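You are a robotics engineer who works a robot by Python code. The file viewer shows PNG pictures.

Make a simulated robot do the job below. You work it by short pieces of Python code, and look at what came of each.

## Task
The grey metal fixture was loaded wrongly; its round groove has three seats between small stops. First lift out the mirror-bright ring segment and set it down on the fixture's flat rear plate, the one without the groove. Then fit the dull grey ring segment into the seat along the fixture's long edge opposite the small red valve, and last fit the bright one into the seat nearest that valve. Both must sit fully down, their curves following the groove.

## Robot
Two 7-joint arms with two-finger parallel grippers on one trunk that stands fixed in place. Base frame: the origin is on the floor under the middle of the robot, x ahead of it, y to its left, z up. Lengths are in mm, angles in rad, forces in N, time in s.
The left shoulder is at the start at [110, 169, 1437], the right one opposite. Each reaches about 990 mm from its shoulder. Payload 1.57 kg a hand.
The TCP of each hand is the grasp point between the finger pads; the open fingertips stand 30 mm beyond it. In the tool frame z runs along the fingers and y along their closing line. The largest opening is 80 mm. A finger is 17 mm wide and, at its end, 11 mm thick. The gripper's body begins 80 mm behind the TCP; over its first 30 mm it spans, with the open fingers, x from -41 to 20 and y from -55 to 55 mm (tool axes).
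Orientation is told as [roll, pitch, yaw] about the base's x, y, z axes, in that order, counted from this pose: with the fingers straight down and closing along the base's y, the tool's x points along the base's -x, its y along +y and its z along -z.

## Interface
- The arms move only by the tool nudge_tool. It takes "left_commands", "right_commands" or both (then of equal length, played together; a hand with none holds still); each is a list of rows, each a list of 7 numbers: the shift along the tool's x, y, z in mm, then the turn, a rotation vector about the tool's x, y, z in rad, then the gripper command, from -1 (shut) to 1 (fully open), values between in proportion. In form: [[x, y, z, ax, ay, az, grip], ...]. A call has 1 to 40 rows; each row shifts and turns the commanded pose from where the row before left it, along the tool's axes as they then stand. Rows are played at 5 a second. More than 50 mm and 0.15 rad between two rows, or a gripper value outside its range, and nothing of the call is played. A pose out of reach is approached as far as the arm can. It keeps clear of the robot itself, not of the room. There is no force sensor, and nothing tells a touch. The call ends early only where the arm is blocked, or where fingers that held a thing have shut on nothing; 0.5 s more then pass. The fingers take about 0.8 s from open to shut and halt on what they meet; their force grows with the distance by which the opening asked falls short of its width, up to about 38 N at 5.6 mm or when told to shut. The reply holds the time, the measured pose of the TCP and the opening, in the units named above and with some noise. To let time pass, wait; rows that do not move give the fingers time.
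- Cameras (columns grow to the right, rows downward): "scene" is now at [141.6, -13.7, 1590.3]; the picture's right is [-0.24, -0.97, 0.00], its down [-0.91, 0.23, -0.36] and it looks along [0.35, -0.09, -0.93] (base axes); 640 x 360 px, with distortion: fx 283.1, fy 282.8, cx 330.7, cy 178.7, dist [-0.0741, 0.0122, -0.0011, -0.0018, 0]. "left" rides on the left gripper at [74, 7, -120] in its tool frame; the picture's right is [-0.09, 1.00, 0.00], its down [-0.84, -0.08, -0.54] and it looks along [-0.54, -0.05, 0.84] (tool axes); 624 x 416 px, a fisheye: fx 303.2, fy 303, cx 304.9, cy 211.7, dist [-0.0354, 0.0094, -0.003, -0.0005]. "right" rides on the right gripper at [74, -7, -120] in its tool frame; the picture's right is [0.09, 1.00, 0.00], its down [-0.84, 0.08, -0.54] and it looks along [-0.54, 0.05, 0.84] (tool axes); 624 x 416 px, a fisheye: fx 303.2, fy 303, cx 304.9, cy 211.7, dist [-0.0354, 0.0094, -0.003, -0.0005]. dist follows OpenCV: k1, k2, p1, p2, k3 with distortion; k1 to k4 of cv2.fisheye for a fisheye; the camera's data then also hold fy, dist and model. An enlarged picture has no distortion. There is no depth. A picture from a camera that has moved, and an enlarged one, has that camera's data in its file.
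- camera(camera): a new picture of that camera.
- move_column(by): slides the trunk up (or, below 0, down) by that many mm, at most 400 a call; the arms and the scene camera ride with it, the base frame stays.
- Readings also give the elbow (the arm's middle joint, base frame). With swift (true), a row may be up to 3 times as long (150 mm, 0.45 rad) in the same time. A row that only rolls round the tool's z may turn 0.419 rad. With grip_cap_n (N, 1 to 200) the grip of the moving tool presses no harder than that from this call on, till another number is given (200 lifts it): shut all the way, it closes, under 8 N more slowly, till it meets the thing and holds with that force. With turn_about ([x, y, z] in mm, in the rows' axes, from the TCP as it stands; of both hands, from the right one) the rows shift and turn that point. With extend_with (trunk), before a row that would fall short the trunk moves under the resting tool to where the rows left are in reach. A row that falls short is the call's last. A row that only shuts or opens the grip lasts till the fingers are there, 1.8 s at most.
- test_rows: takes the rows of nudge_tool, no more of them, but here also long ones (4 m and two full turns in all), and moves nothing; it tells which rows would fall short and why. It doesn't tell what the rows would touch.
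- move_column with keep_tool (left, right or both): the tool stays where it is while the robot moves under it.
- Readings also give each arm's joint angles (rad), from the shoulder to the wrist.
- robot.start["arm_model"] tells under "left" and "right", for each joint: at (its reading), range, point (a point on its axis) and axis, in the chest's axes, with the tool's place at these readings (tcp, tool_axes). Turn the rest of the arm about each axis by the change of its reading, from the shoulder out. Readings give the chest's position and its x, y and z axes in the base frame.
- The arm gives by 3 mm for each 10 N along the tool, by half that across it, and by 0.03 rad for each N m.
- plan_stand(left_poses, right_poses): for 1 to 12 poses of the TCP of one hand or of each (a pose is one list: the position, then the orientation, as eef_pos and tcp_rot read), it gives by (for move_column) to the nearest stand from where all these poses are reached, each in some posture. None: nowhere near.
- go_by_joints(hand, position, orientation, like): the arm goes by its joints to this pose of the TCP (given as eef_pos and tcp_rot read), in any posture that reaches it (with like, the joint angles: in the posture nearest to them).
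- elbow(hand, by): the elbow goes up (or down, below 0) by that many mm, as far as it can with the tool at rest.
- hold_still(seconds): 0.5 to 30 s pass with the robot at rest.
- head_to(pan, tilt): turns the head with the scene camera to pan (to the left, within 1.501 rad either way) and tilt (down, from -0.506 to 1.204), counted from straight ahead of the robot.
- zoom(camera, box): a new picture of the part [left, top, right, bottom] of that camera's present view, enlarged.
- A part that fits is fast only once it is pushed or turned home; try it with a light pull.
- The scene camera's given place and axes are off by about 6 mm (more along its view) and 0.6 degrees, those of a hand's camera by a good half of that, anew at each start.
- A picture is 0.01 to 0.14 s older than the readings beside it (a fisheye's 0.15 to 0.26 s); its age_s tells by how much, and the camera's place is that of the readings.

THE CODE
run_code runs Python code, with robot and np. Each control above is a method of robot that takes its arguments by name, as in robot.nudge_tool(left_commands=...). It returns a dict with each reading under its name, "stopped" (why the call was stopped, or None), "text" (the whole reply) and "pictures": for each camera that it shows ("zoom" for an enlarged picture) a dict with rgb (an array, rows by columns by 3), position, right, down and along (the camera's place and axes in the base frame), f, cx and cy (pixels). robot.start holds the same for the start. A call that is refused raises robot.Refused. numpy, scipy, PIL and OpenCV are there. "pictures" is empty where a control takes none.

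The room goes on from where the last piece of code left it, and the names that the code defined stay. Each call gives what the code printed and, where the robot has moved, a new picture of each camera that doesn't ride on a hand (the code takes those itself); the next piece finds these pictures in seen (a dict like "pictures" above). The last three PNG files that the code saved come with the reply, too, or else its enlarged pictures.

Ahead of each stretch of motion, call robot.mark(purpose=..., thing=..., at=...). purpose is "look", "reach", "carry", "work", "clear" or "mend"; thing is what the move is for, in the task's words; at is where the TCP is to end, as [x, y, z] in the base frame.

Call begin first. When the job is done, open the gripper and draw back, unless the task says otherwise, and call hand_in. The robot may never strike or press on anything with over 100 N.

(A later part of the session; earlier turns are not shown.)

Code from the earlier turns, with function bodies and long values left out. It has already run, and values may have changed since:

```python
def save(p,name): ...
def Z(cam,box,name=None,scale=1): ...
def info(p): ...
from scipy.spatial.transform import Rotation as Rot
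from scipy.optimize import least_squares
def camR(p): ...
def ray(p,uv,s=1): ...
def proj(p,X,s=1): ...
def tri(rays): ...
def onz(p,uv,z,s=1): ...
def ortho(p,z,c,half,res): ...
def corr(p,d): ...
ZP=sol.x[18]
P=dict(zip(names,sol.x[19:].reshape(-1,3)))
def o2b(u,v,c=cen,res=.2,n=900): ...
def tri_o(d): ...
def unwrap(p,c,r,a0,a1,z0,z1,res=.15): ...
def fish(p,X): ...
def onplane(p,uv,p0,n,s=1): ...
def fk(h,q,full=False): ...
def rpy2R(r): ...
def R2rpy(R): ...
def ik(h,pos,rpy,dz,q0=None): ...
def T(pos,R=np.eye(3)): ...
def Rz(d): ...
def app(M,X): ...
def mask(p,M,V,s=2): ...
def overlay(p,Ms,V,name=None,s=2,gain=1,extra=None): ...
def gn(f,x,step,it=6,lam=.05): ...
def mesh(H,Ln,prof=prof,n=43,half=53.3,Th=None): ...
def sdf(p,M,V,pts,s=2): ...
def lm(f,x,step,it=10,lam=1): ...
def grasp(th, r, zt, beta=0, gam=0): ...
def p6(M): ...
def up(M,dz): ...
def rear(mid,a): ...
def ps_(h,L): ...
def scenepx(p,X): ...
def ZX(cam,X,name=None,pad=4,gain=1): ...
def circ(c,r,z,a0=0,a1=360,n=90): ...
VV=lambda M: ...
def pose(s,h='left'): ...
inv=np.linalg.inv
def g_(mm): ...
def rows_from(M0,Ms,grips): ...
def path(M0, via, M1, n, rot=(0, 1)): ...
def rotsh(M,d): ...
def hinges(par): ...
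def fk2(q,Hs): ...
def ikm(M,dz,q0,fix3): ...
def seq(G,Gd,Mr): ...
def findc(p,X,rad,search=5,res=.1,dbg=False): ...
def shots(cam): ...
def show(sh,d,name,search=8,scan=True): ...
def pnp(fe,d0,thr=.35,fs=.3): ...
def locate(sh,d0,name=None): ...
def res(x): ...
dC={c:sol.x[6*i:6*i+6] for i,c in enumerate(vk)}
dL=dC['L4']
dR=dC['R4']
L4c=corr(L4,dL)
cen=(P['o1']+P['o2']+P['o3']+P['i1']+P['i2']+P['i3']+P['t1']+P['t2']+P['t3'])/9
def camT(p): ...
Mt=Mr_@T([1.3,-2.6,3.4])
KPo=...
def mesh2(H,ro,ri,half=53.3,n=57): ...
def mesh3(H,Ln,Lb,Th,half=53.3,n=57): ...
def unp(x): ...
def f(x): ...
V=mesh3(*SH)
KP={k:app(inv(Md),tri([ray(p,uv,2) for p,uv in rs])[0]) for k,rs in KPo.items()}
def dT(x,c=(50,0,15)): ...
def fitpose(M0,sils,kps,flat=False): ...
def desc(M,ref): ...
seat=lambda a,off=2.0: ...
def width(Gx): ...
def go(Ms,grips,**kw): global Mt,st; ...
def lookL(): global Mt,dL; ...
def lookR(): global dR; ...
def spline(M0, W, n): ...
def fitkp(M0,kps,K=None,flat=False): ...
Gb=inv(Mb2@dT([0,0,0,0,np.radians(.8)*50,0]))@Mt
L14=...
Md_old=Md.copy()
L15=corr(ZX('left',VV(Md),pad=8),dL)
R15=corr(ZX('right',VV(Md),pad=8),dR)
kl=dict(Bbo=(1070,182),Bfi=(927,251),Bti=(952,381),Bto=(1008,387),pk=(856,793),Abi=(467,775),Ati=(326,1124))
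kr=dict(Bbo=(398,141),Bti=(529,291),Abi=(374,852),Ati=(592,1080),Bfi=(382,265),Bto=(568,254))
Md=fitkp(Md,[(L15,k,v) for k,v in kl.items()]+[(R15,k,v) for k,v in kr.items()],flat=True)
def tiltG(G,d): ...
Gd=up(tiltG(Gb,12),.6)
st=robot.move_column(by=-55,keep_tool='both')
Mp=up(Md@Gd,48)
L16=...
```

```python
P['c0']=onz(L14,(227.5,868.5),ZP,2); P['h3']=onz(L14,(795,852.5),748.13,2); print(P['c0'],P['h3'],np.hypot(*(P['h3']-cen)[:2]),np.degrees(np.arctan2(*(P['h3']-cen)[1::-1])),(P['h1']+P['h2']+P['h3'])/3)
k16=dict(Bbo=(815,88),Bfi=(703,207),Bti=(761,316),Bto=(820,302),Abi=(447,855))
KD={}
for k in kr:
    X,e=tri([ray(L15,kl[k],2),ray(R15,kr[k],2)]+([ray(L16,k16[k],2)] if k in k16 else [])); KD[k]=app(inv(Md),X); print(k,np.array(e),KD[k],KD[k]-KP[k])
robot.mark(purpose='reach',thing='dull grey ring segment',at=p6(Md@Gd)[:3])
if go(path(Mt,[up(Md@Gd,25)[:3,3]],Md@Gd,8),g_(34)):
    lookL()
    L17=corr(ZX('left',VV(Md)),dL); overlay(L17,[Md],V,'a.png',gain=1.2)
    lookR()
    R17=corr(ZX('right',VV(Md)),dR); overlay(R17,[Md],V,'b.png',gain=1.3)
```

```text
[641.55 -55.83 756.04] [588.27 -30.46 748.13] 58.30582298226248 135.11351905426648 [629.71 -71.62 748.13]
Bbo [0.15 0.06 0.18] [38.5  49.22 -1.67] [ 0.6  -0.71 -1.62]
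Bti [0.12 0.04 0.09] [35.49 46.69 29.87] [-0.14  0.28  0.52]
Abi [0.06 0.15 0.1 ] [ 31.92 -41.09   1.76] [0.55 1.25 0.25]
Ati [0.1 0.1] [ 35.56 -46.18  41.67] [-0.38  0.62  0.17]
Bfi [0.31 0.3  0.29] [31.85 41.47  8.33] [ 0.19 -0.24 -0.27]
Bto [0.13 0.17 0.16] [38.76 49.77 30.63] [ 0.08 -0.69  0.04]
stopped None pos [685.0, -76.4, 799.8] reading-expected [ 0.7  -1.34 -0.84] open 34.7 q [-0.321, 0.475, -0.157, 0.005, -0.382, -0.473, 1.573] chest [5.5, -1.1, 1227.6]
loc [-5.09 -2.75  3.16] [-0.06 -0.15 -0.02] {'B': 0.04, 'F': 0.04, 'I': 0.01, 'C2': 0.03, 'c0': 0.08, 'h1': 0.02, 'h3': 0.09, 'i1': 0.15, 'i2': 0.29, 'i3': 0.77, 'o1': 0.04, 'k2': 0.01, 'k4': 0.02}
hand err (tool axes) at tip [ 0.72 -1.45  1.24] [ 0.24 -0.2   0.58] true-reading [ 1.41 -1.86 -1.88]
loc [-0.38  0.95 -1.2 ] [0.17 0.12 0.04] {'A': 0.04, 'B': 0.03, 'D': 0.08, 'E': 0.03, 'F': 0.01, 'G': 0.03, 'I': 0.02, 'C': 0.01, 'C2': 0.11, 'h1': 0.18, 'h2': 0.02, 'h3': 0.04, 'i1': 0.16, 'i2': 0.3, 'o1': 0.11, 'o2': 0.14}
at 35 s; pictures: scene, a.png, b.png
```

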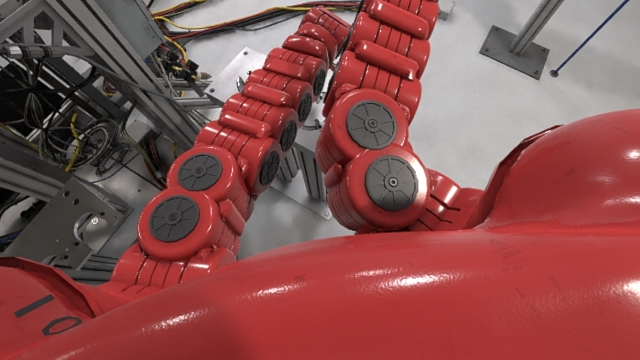

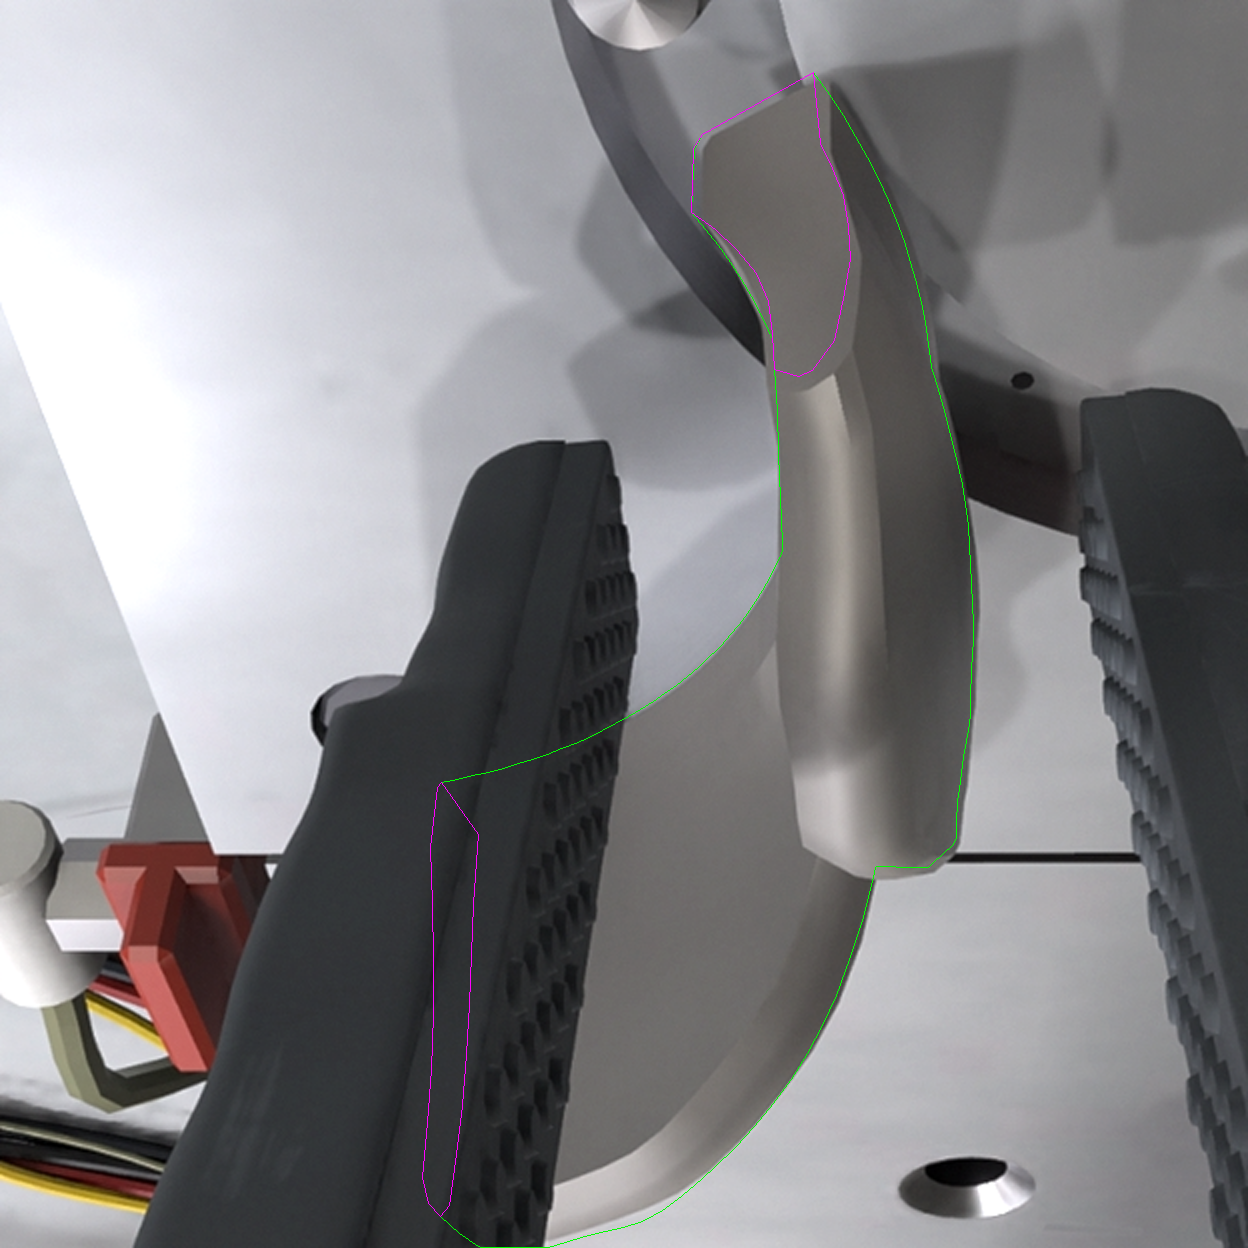

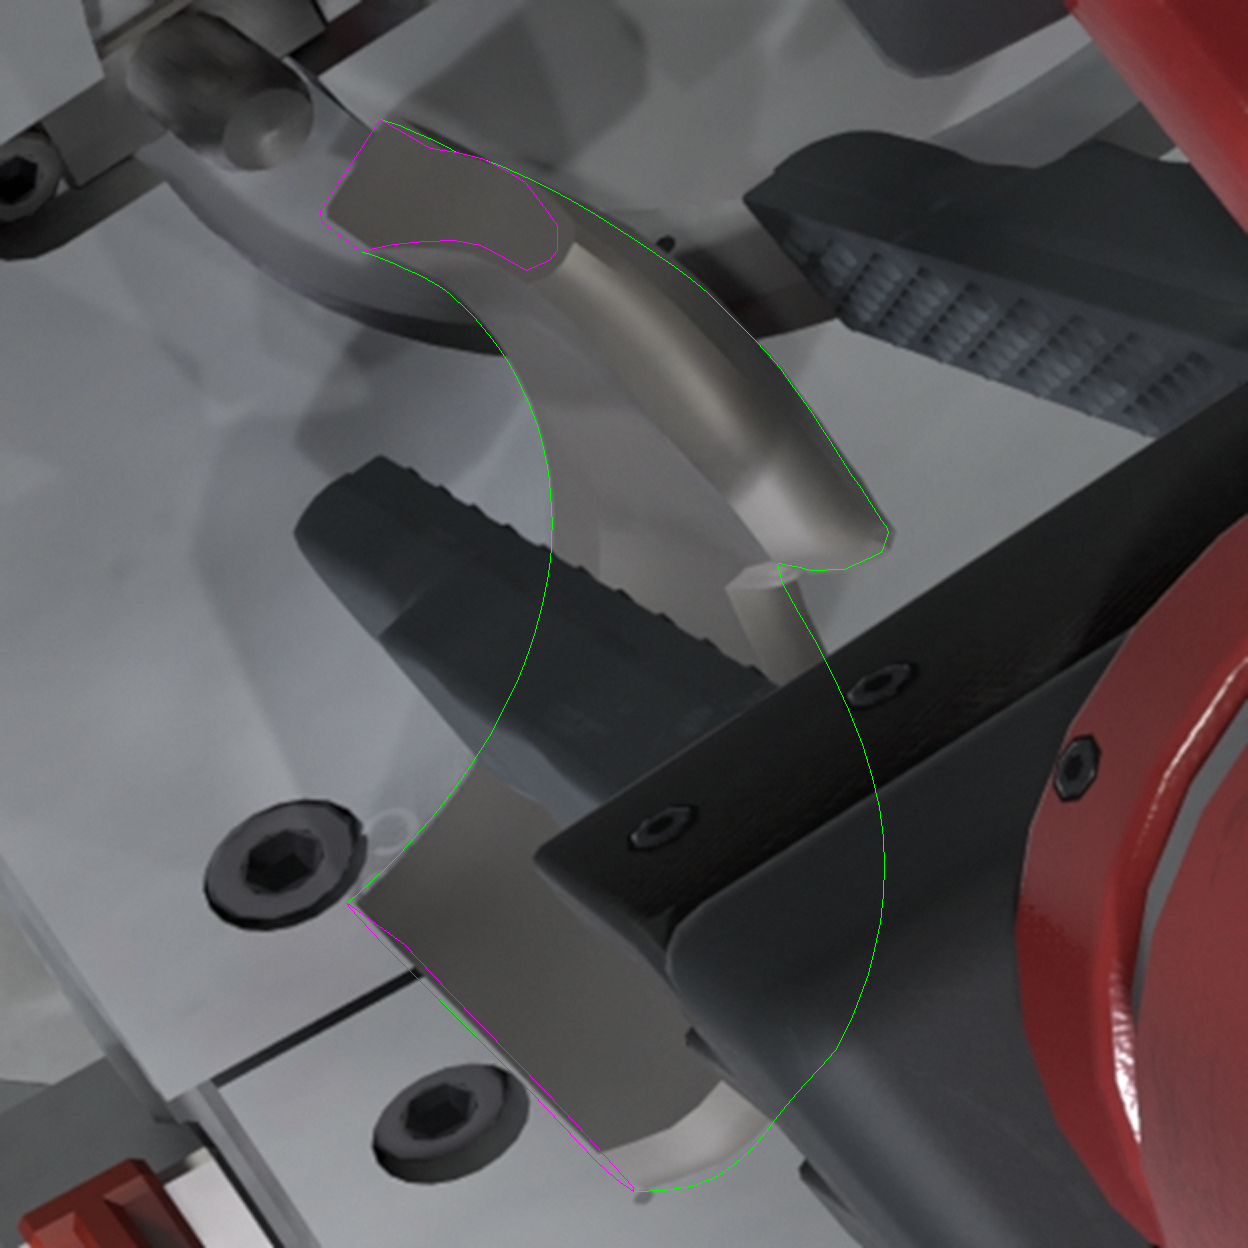

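```python
go([Md@Gd,Md@Gd,Md@Gd,Md@Gd],[g_(28),g_(22),-1,-1])
lookL()
L18=corr(ZX('left',VV(Md)),dL); overlay(L18,[],V,'a.png',gain=1.2)
lookR()
R18=corr(ZX('right',VV(Md)),dR); overlay(R18,[],V,'b.png',gain=1.3);
```

```text
stopped None pos [683.9, -75.1, 802.2] reading-expected [-0.23  0.16  1.  ] open 12.1 q [-0.318, 0.475, -0.161, 0.009, -0.384, -0.478, 1.576] chest [5.4, -1.3, 1227.6]
loc [-4.86 -3.66  2.12] [ 0.11 -0.07 -0.15] {'B': 0.06, 'E': 0.07, 'F': 0.02, 'C2': 0.02, 'c0': 0.1, 'h1': 0.02, 'h3': 0.08, 'i1': 0.18, 'i2': 0.36, 'i3': 0.83, 'o1': 0.03, 'k2': 0.06, 'k4': 0.01}
hand err (tool axes) at tip [-0.94  0.5   0.38] [-0.06 -0.22  0.07] true-reading [ 1.86 -0.98 -2.98]
loc [-0.14  0.93 -1.29] [0.16 0.09 0.03] {'A': 0.04, 'B': 0.01, 'D': 0.06, 'E': 0.03, 'F': 0.01, 'G': 0.03, 'I': 0.03, 'C': 0.03, 'C2': 0.12, 'h2': 0.01, 'h3': 0.08, 'i1': 0.2, 'i2': 0.43, 'o1': 0.06, 'o2': 0.14}
at 36 s; pictures: scene, a.png, b.png
```

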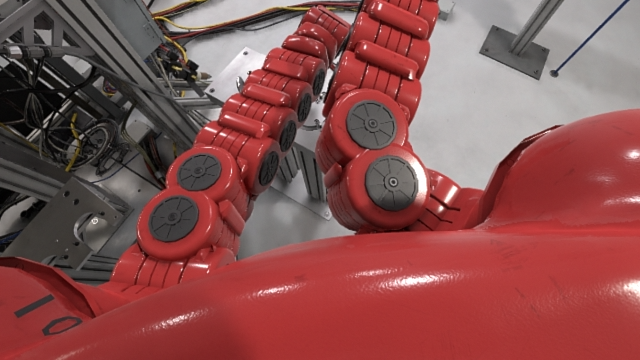

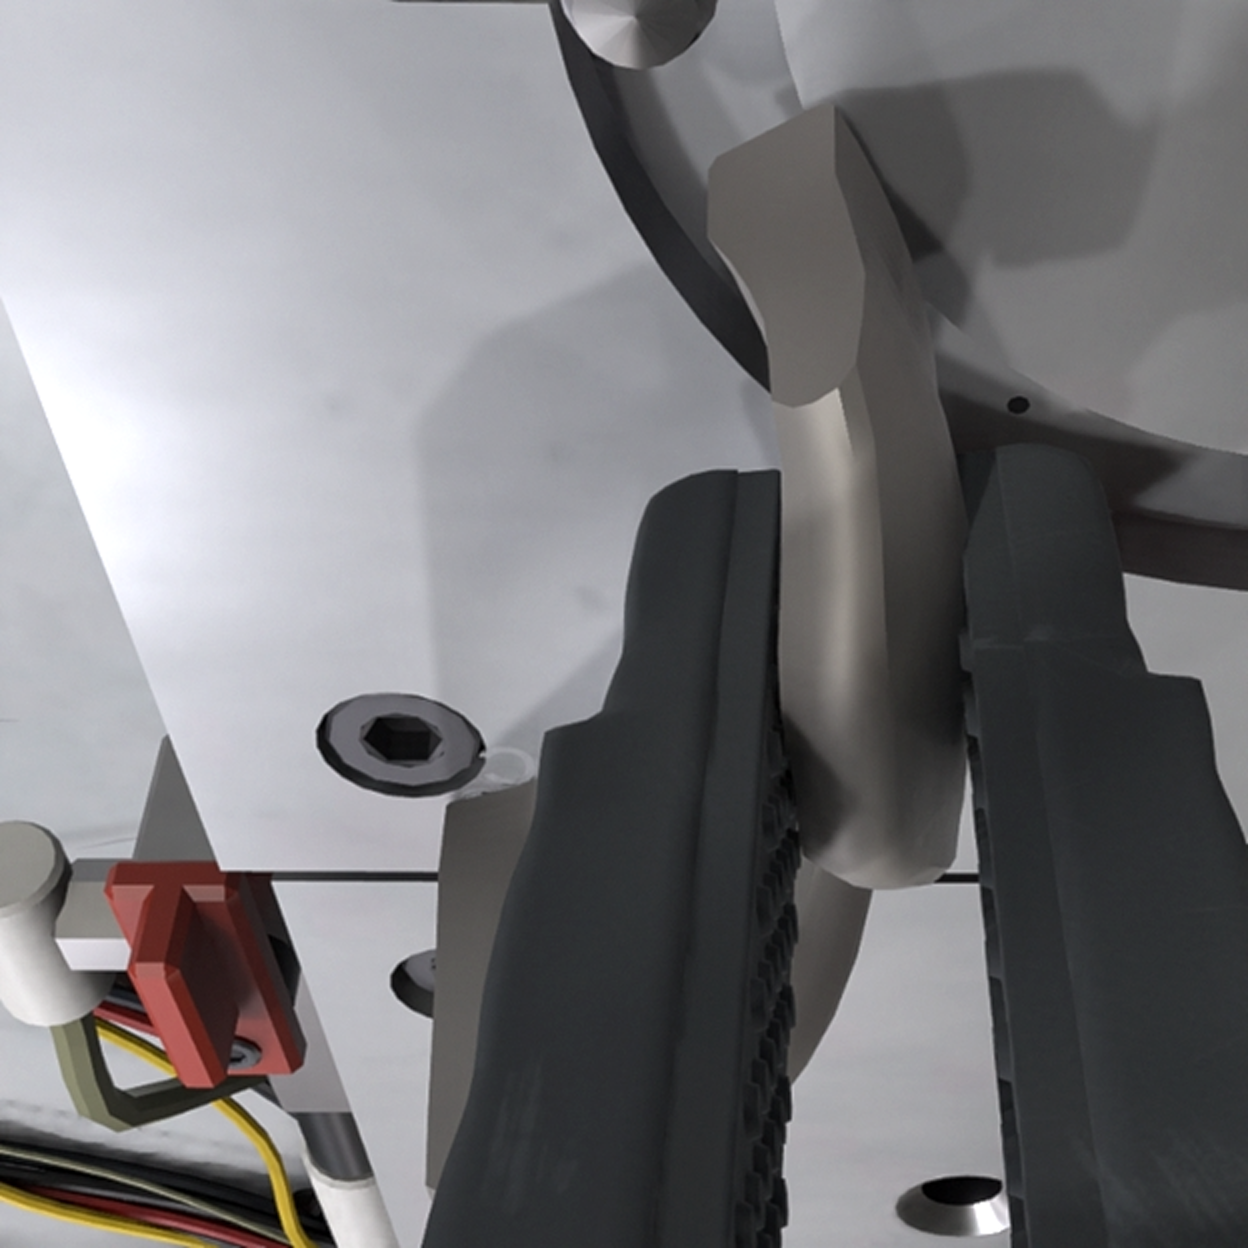

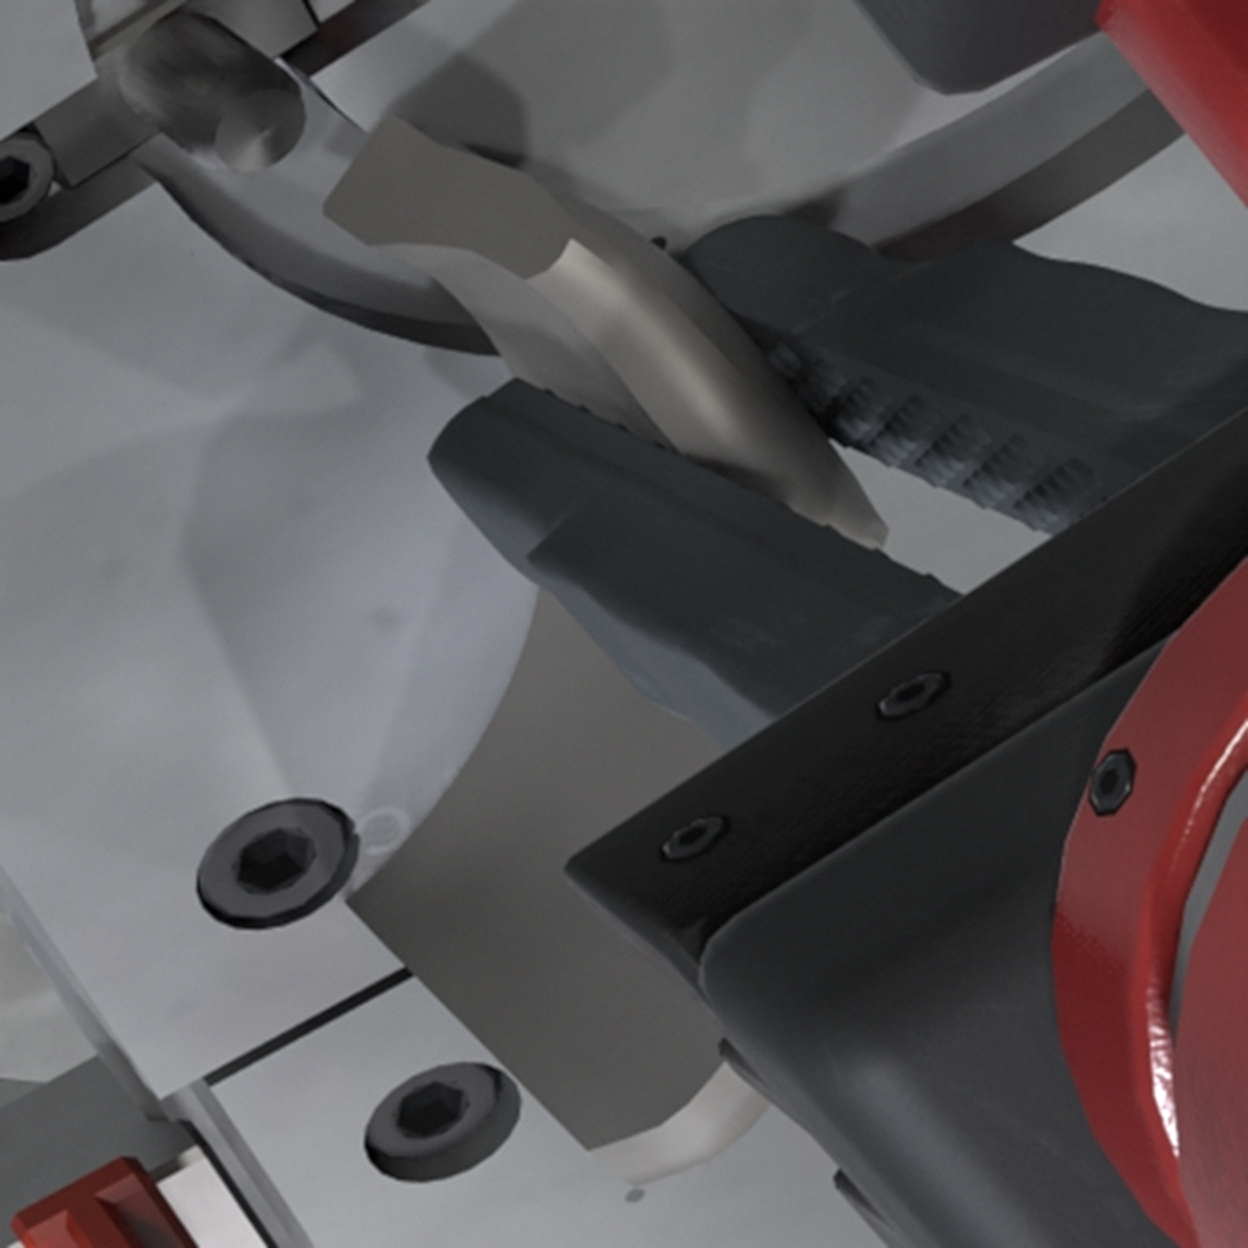

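```python
k17=dict(Bbo=(829,80),Bfi=(701,218),Bti=(771,387),Bto=(834,374)); r17=dict(Abi=(357,902),Ati=(597,1152),Bto=(575,244),Bfi=(370,250))
k18=dict(Bbo=(836,105),Bfi=(707,239),Bti=(772,401),Bto=(837,389),Abi=(449,803)); r18=dict(Bbo=(388,114),Bti=(528,278),Abi=(348,901),Ati=(588,1150),Bfi=(367,244),Bto=(570,239))
ks=['Bbo','Bfi','Bti','Bto','Abi','Ati']
ob1=[(p,k,uv) for k in ks for p,uv in KPo[k]]+[(L4c,'Bbo',(633,542))]
ob2=[(p,k,uv) for p,dd in [(L15,kl),(R15,kr),(L16,k16),(L17,k17),(R17,r17)] for k,uv in dd.items() if k in ks]
def rr(M,K,ob): return np.concatenate([(proj(p,app(M,K[k]),2)[0]-uv)*np.dot(app(M,K[k])-p['position'],p['along'])/p['f']/2 for p,k,uv in ob])
def f(x):
    K={k:KP[k]+x[3+3*i:6+3*i] for i,k in enumerate(ks)}; return np.r_[rr(Md_old,K,ob1),rr(Md@dT([x[0],x[1],0,0,0,x[2]]),K,ob2),K['Bbo'][2]*3]
s=least_squares(f,np.zeros(21),loss='soft_l1',f_scale=.2); print(s.x,np.abs(s.fun).max(),s.fun.std())
KD={k:KP[k]+s.x[3+3*i:6+3*i] for i,k in enumerate(ks)}; Md=Md@dT([s.x[0],s.x[1],0,0,0,s.x[2]])
M2=fitkp(Md,[(L18,k,v) for k,v in k18.items()]+[(R18,k,v) for k,v in r18.items()],KD); desc(M2,Md)
Gd=inv(M2)@Mt; print('tip corners z',app(Gd,np.array([[7.5,0,30],[-7.5,0,30]]))[:,2])
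Sd=seat(135,2.0)
robot.mark(purpose='carry',thing='dull grey ring segment',at=p6(Sd@Gd)[:3])
Mh=up(Sd@Gd,28); A2=up(Mt,26); A2[:2,3]+=[-14,3]
Ms=spline(Mt,[up(Mt,16),A2,Mh],18)+[Mh]
if go(Ms,-1):
    lookL(); Md=Mt@inv(Gd); desc(Md,Sd)
    L19=corr(ZX('left',np.r_[VV(Md),VV(Sd)]),dL); overlay(L19,[],V,'a.png',gain=1.2)
    lookR()
    R19=corr(ZX('right',np.r_[VV(Md),VV(Sd)],pad=1),dR); overlay(R19,[],V,'b.png',gain=1.3)
    S19=corr(ZX('scene',np.r_[VV(Md),VV(Sd)],pad=6),dC['S']); overlay(S19,[],V,'c.png')
```

```text
[ 0.13 -0.   -0.03  0.03  0.02  0.05  0.01  0.02  0.14 -0.08  0.    0.11 -0.13 -0.43  0.28  0.28  1.28  0.47 -0.14 -0.3  -0.54] 0.9554853876507255 0.21340186908699216
res [-0.34 -0.22  0.08 -0.13  0.22  0.    0.14  0.03 -0.    0.35  0.06  0.01 -0.13  0.11  0.1  -0.28 -0.21  0.01 -0.03  0.21  0.12  0.05]
shift [0.36 0.22 0.12] rot deg [ 0.12 -0.4  -0.4 ]
tip corners z [12.2 17.1]
stopped None pos [567.6, -56.1, 820.6] reading-expected [-2.07  0.25 -1.54] open 12.0 q [0.264, 0.614, -0.646, -0.12, -0.01, -0.45, 2.26] chest [4.9, -0.0, 1226.8]
loc [-5.28 -5.41  1.41] [ 0.04 -0.01 -0.06] {'D': 0.06, 'E': 0.04, 'G': 0.04, 'I': 0.05, 'C': 0.03, 'C2': 0.17, 'c0': 0.42, 'h2': 0.0, 'i1': 0.16, 'i2': 0.53, 'i3': 0.46, 'o1': 0.09, 'o2': 0.4, 'k1': 0.13, 'k2': 0.02, 'k4': 0.01}
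hand err (tool axes) at tip [1.27 2.07 0.37] [0.06 0.44 0.23] true-reading [ 1.66 -1.48 -2.28]
shift [ 1.15  2.06 27.01] rot deg [ 0.39  0.19 -0.25]
loc [-2.41  1.83 -0.33] [0.2  0.13 0.06] {'A': 0.02, 'D': 0.06, 'E': 0.06, 'F': 0.04, 'G': 0.03, 'H': 0.05, 'I': 0.09, 'C': 0.02, 'c0': 0.11, 'h1': 0.02, 'h2': 0.03, 'h3': 0.06, 'i1': 0.11, 'i2': 0.6, 'i3': 0.92, 'o1': 0.04, 'o2': 0.16, 'k1': 0.12, 'k2': 0.06, 'k4': 0.03}
at 41 s; pictures: scene, a.png, b.png, c.png
```

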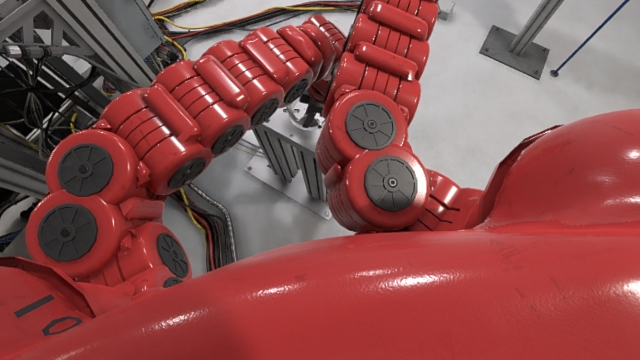

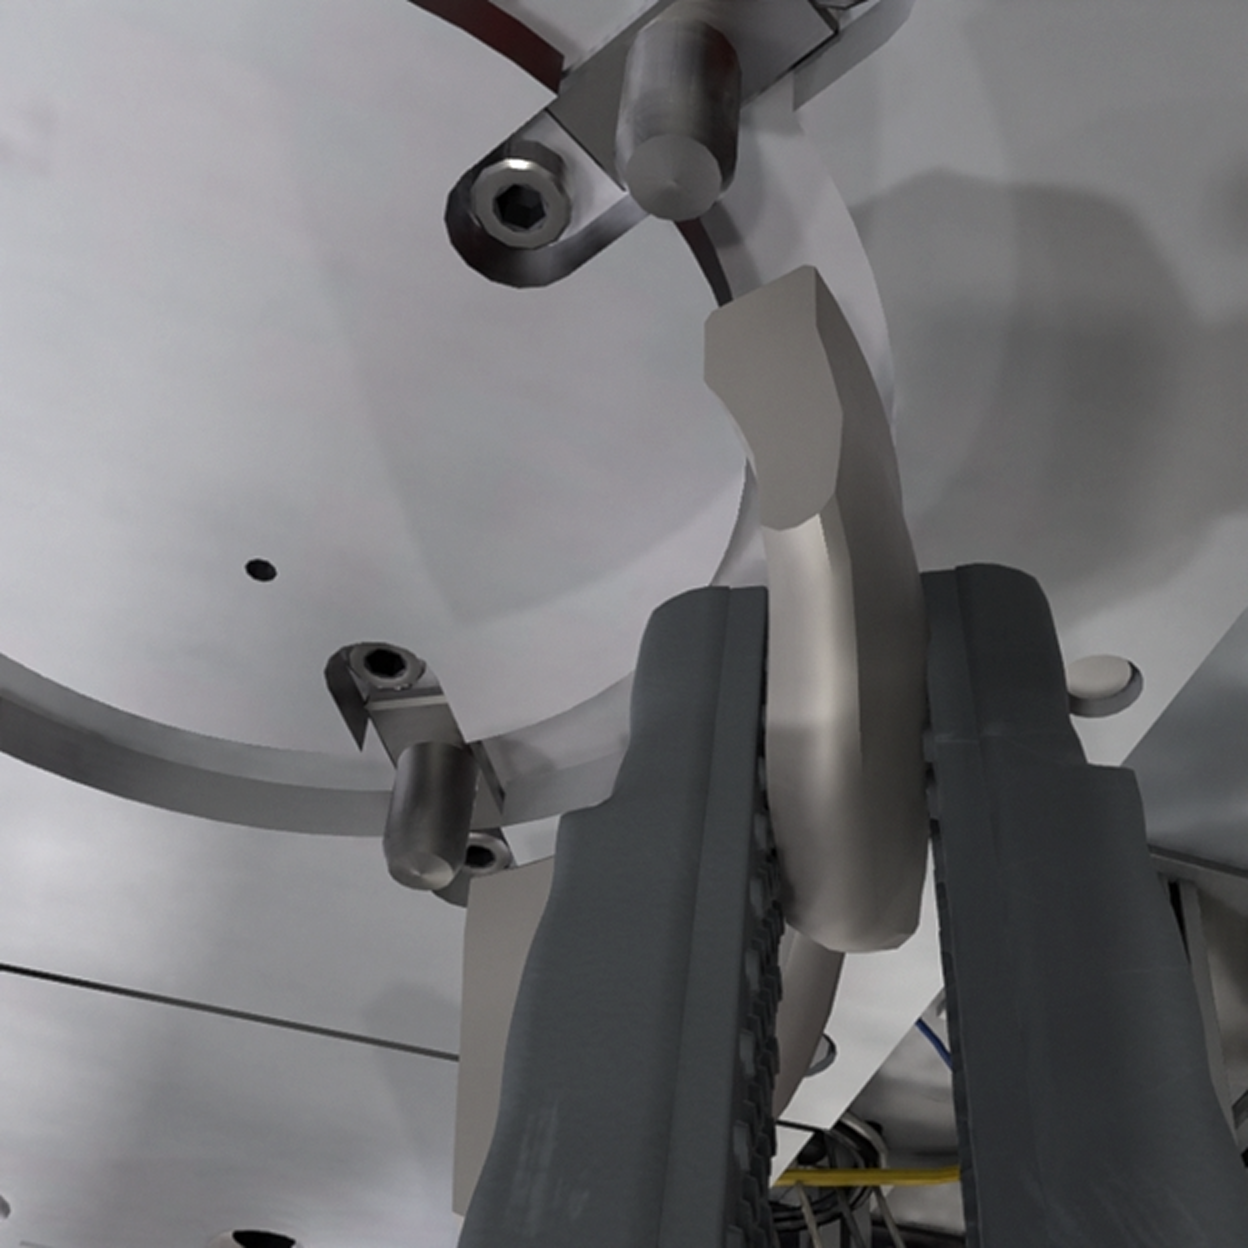

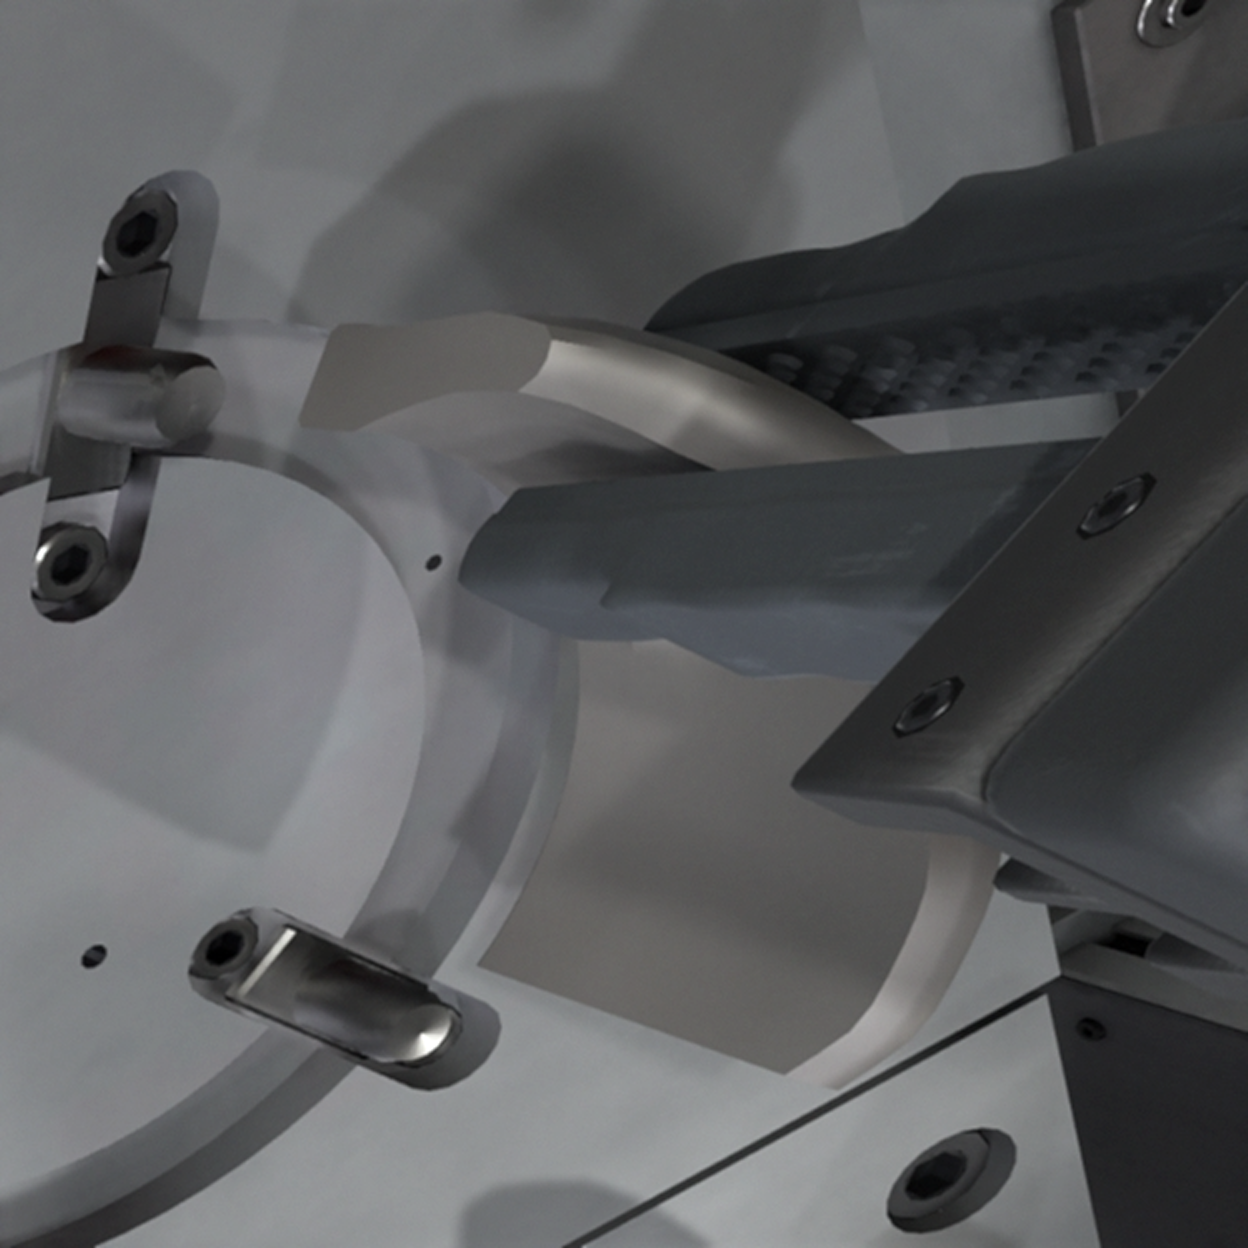

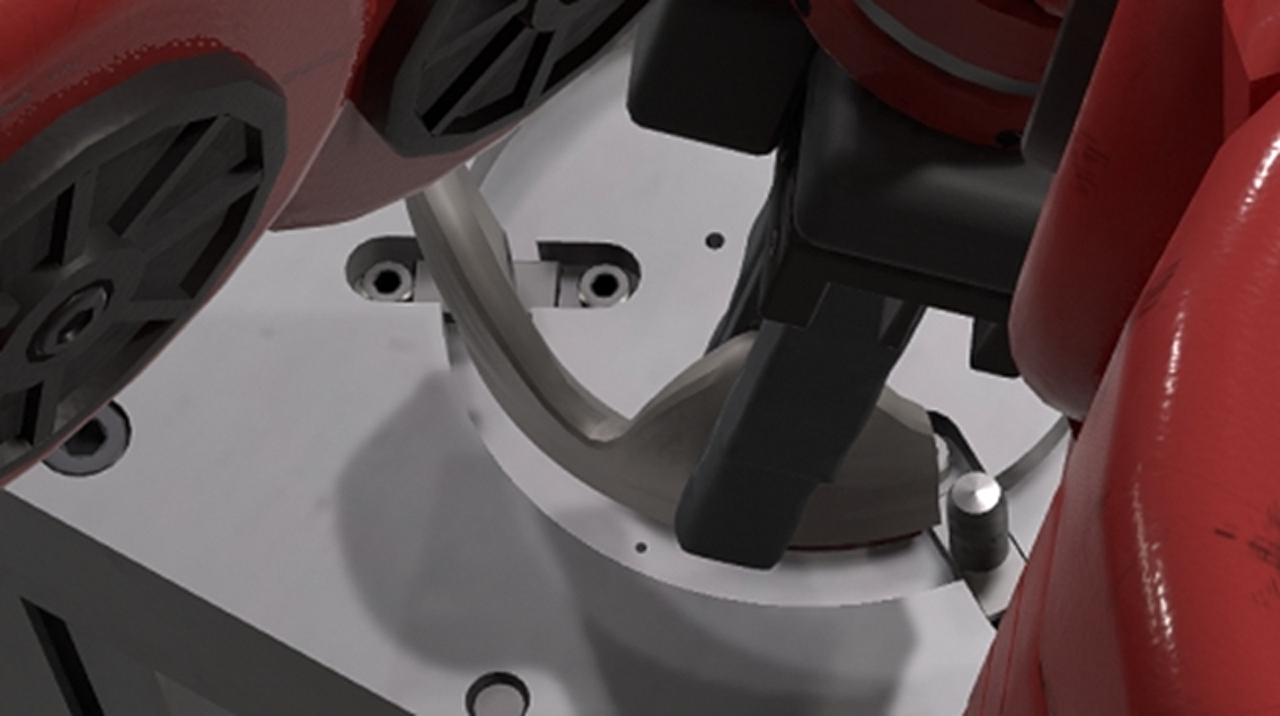

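```python
def locpts(p,pts):
    def f(d): return np.r_[np.concatenate([(proj(corr(p,d),P[k],2)[0]-uv)*(1 if k[0] in 'chC' else .5) for k,uv in pts.items()]),d/np.array([2,2,2,.004,.004,.004])]
    s=least_squares(f,np.zeros(6),x_scale=[1,1,1,.002,.002,.002],loss='soft_l1'); print('scene res',s.fun); return corr(p,s.x)
S19c=locpts(S19,dict(c0=(714,240),h3=(641,547),i3=(603,285),o3=(386,281),t2=(977,492),C2=(497,701)))
k19=dict(Bbo=(815,266),Bfi=(704,381),Bti=(761,525),Bto=(819,514),Abi=(471,880)); r19=dict(Bbo=(335,324),Bfi=(350,431),Bti=(520,392),Bto=(551,341),Abi=(478,965),Ati=(783,1074))
ob=[(L19,k,v) for k,v in k19.items()]+[(R19,k,v) for k,v in r19.items()]
M2=fitkp(Md,ob,KD); desc(M2,Md); desc(M2,Sd)
M3=fitkp(Md,ob+[(S19c,'Bbo',(941,524))],KD); desc(M3,Md); desc(M3,Sd)
a,b=onz(R19,(99,278),754,2),onz(R19,(171,264),754,2); print('block width',np.linalg.norm(a-b)); a,b=onz(R19,(49,497),754,2),onz(R19,(127,483),754,2); print(np.linalg.norm(a-b))
def clear(M,a,aA=-53.3,aB=53.3):
    fo=app(M,circ([0,0],62.9,0,aA,aB,5))[:,:2]-cen[:2]; fi=app(M,circ([0,0],52.0,0,aA,aB,5))[:,:2]-cen[:2]
    nA=Rz(a+.15-60+90)[:2,0]; nB=Rz(a+.15+60-90)[:2,0]
    print('outer',66.3-np.hypot(*fo.T),'inner',np.hypot(*fi.T)-50.7,'stopA',np.array([fi[0]@nA,fo[0]@nA])-5.5,'stopB',np.array([fi[-1]@nB,fo[-1]@nB])-5.5,'z',app(M,circ([0,0],57,0,aA,aB,3))[:,2]-748.1)
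print({k:(np.hypot(*v[:2]).round(1),np.degrees(np.arctan2(v[1],v[0])).round(1)) for k,v in KD.items()})
for off in (1,1.5,2): clear(seat(135,off),135)
clear(M3,135)
overlay(S19c,[M3],V,'c.png'); overlay(R19,[M3],V,'b.png',gain=1.3,extra=[circ(cen,50.7,ZP),circ(cen,66.3,ZP)]);
```

```text
scene res [ 2.55 -0.98 -0.71  1.38 -0.6  -0.01 -0.32  0.89 -1.02  0.18  0.46 -0.61 -0.01  0.    0.06 -0.05  0.19  0.27]
res [-0.25 -0.29 -0.04 -0.05  0.17 -0.07  0.04  0.01 -0.02 -0.09 -0.01  0.25  0.2   0.18 -0.07 -0.22  0.16  0.01  0.3  -0.25 -0.15  0.4 ]
shift [-0.39  0.22  0.24] rot deg [-0.06  0.06 -0.43]
shift [ 0.77  2.28 27.26] rot deg [ 0.33  0.25 -0.68]
res [-0.28 -0.25 -0.05 -0.02  0.17 -0.04  0.04  0.04 -0.02 -0.07 -0.01  0.31  0.21  0.24 -0.06 -0.18  0.17  0.05  0.3  -0.2  -0.13  0.42  0.2   0.33]
shift [-0.38  0.13  0.18] rot deg [-0.07  0.09 -0.43]
shift [ 0.77  2.19 27.2 ] rot deg [ 0.32  0.28 -0.68]
block width 8.464941489810721
9.623105684208204
{'Bbo': (np.float64(62.7), np.float64(52.8)), 'Bfi': (np.float64(52.4), np.float64(52.8)), 'Bti': (np.float64(58.5), np.float64(52.5)), 'Bto': (np.float64(63.2), np.float64(52.4)), 'Abi': (np.float64(51.8), np.float64(-52.4)), 'Ati': (np.float64(59.2), np.float64(-52.8))}
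outer [2.8  2.5  2.4  2.51 2.8 ] inner [1.91 2.2  2.3  2.19 1.9 ] stopA [1.43 2.7 ] stopB [1.43 2.71] z [0. 0. 0.]
outer [2.49 2.05 1.9  2.06 2.5 ] inner [2.21 2.65 2.8  2.64 2.21] stopA [1.86 3.14] stopB [1.87 3.14] z [0. 0. 0.]
outer [2.18 1.6  1.4  1.61 2.19] inner [2.52 3.1  3.3  3.09 2.52] stopA [2.3  3.57] stopB [2.3  3.57] z [0. 0. 0.]
outer [ 3.9   2.1   0.6  -0.33 -0.5 ] inner [0.83 2.62 4.12 5.03 5.2 ] stopA [3.75 4.89] stopB [2.2 3.6] z [27.02 27.16 27.53]
at 41 s; pictures: c.png, b.png
```

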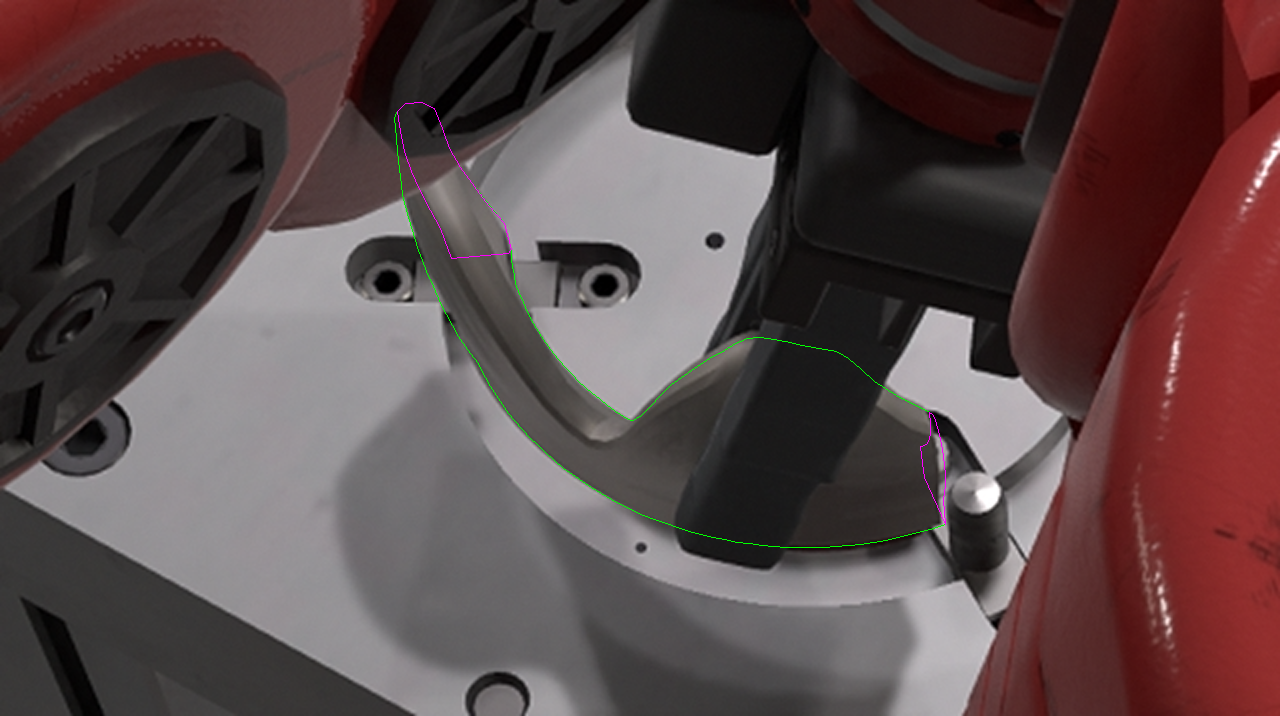

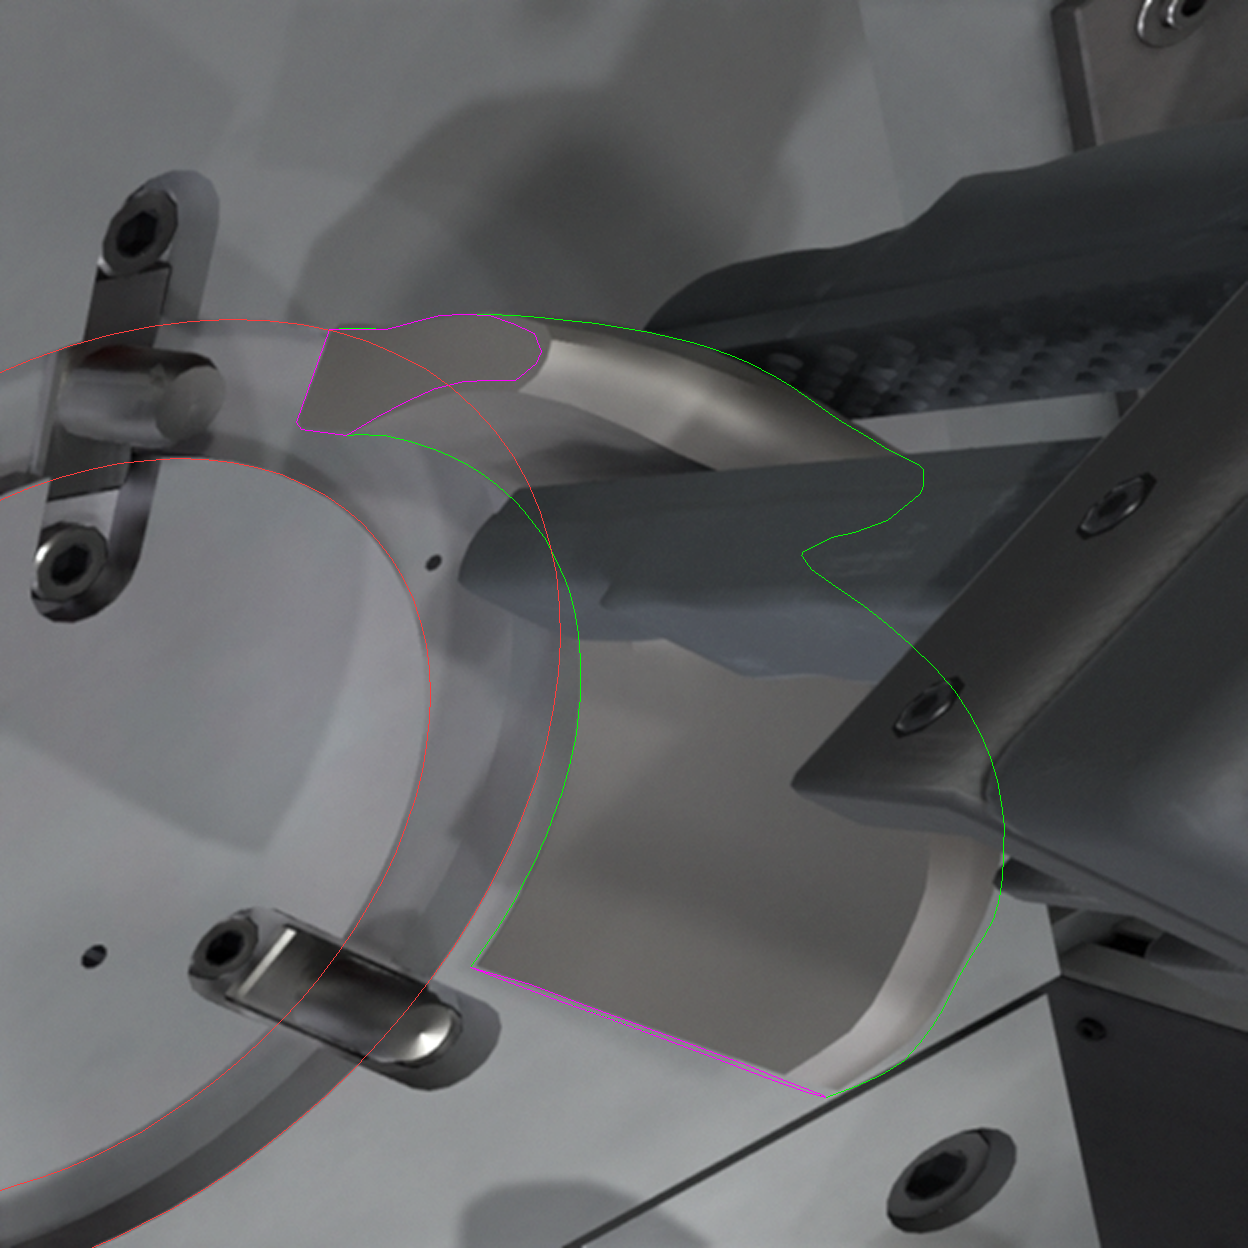

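```python
Gd=inv(M3)@Mt; Sd=seat(135,1.2)
robot.mark(purpose='carry',thing='dull grey ring segment',at=p6(Sd@Gd)[:3])
Mh=up(Sd@Gd,11)
if go(spline(Mt,[up(Sd@Gd,22),Mh],7),-1):
    lookL(); Md=Mt@inv(Gd); desc(Md,Sd); clear(Md,135,-52.6,52.9)
    L20=corr(ZX('left',np.r_[VV(Md),VV(Sd)]),dL); overlay(L20,[Md],V,'a.png',gain=1.2)
    R20=corr(ZX('right',np.r_[VV(Md),VV(Sd)],pad=1),dR); overlay(R20,[],V,'b.png',gain=1.3)
```

```text
stopped None pos [572.2, -56.6, 803.7] reading-expected [ 1.69 -0.34 -0.53] open 12.0 q [0.188, 0.597, -0.593, -0.133, -0.079, -0.438, 2.276] chest [5.0, -0.1, 1226.8]
loc [-3.55 -3.48  2.53] [-0.03  0.01 -0.06] {'B': 0.12, 'D': 0.12, 'E': 0.04, 'G': 0.01, 'I': 0.05, 'C': 0.04, 'c0': 0.43, 'h2': 0.03, 'i1': 0.19, 'i2': 0.54, 'o1': 0.07, 'o2': 0.48, 'k1': 0.13, 'k2': 0.02, 'k4': 0.02}
hand err (tool axes) at tip [-1.46 -0.38 -0.64] [-0.04 -0.17 -0.32] true-reading [ 0.65 -0.15 -0.68]
shift [ 0.37 -1.29 12.16] rot deg [-0.17 -0.01  0.32]
outer [1.2  1.3  1.83 2.68 3.68] inner [3.5  3.4  2.88 2.03 1.03] stopA [2.05 3.52] stopB [2.78 4.07] z [12.29 12.16 12.02]
at 43 s; pictures: scene, a.png, b.png
```

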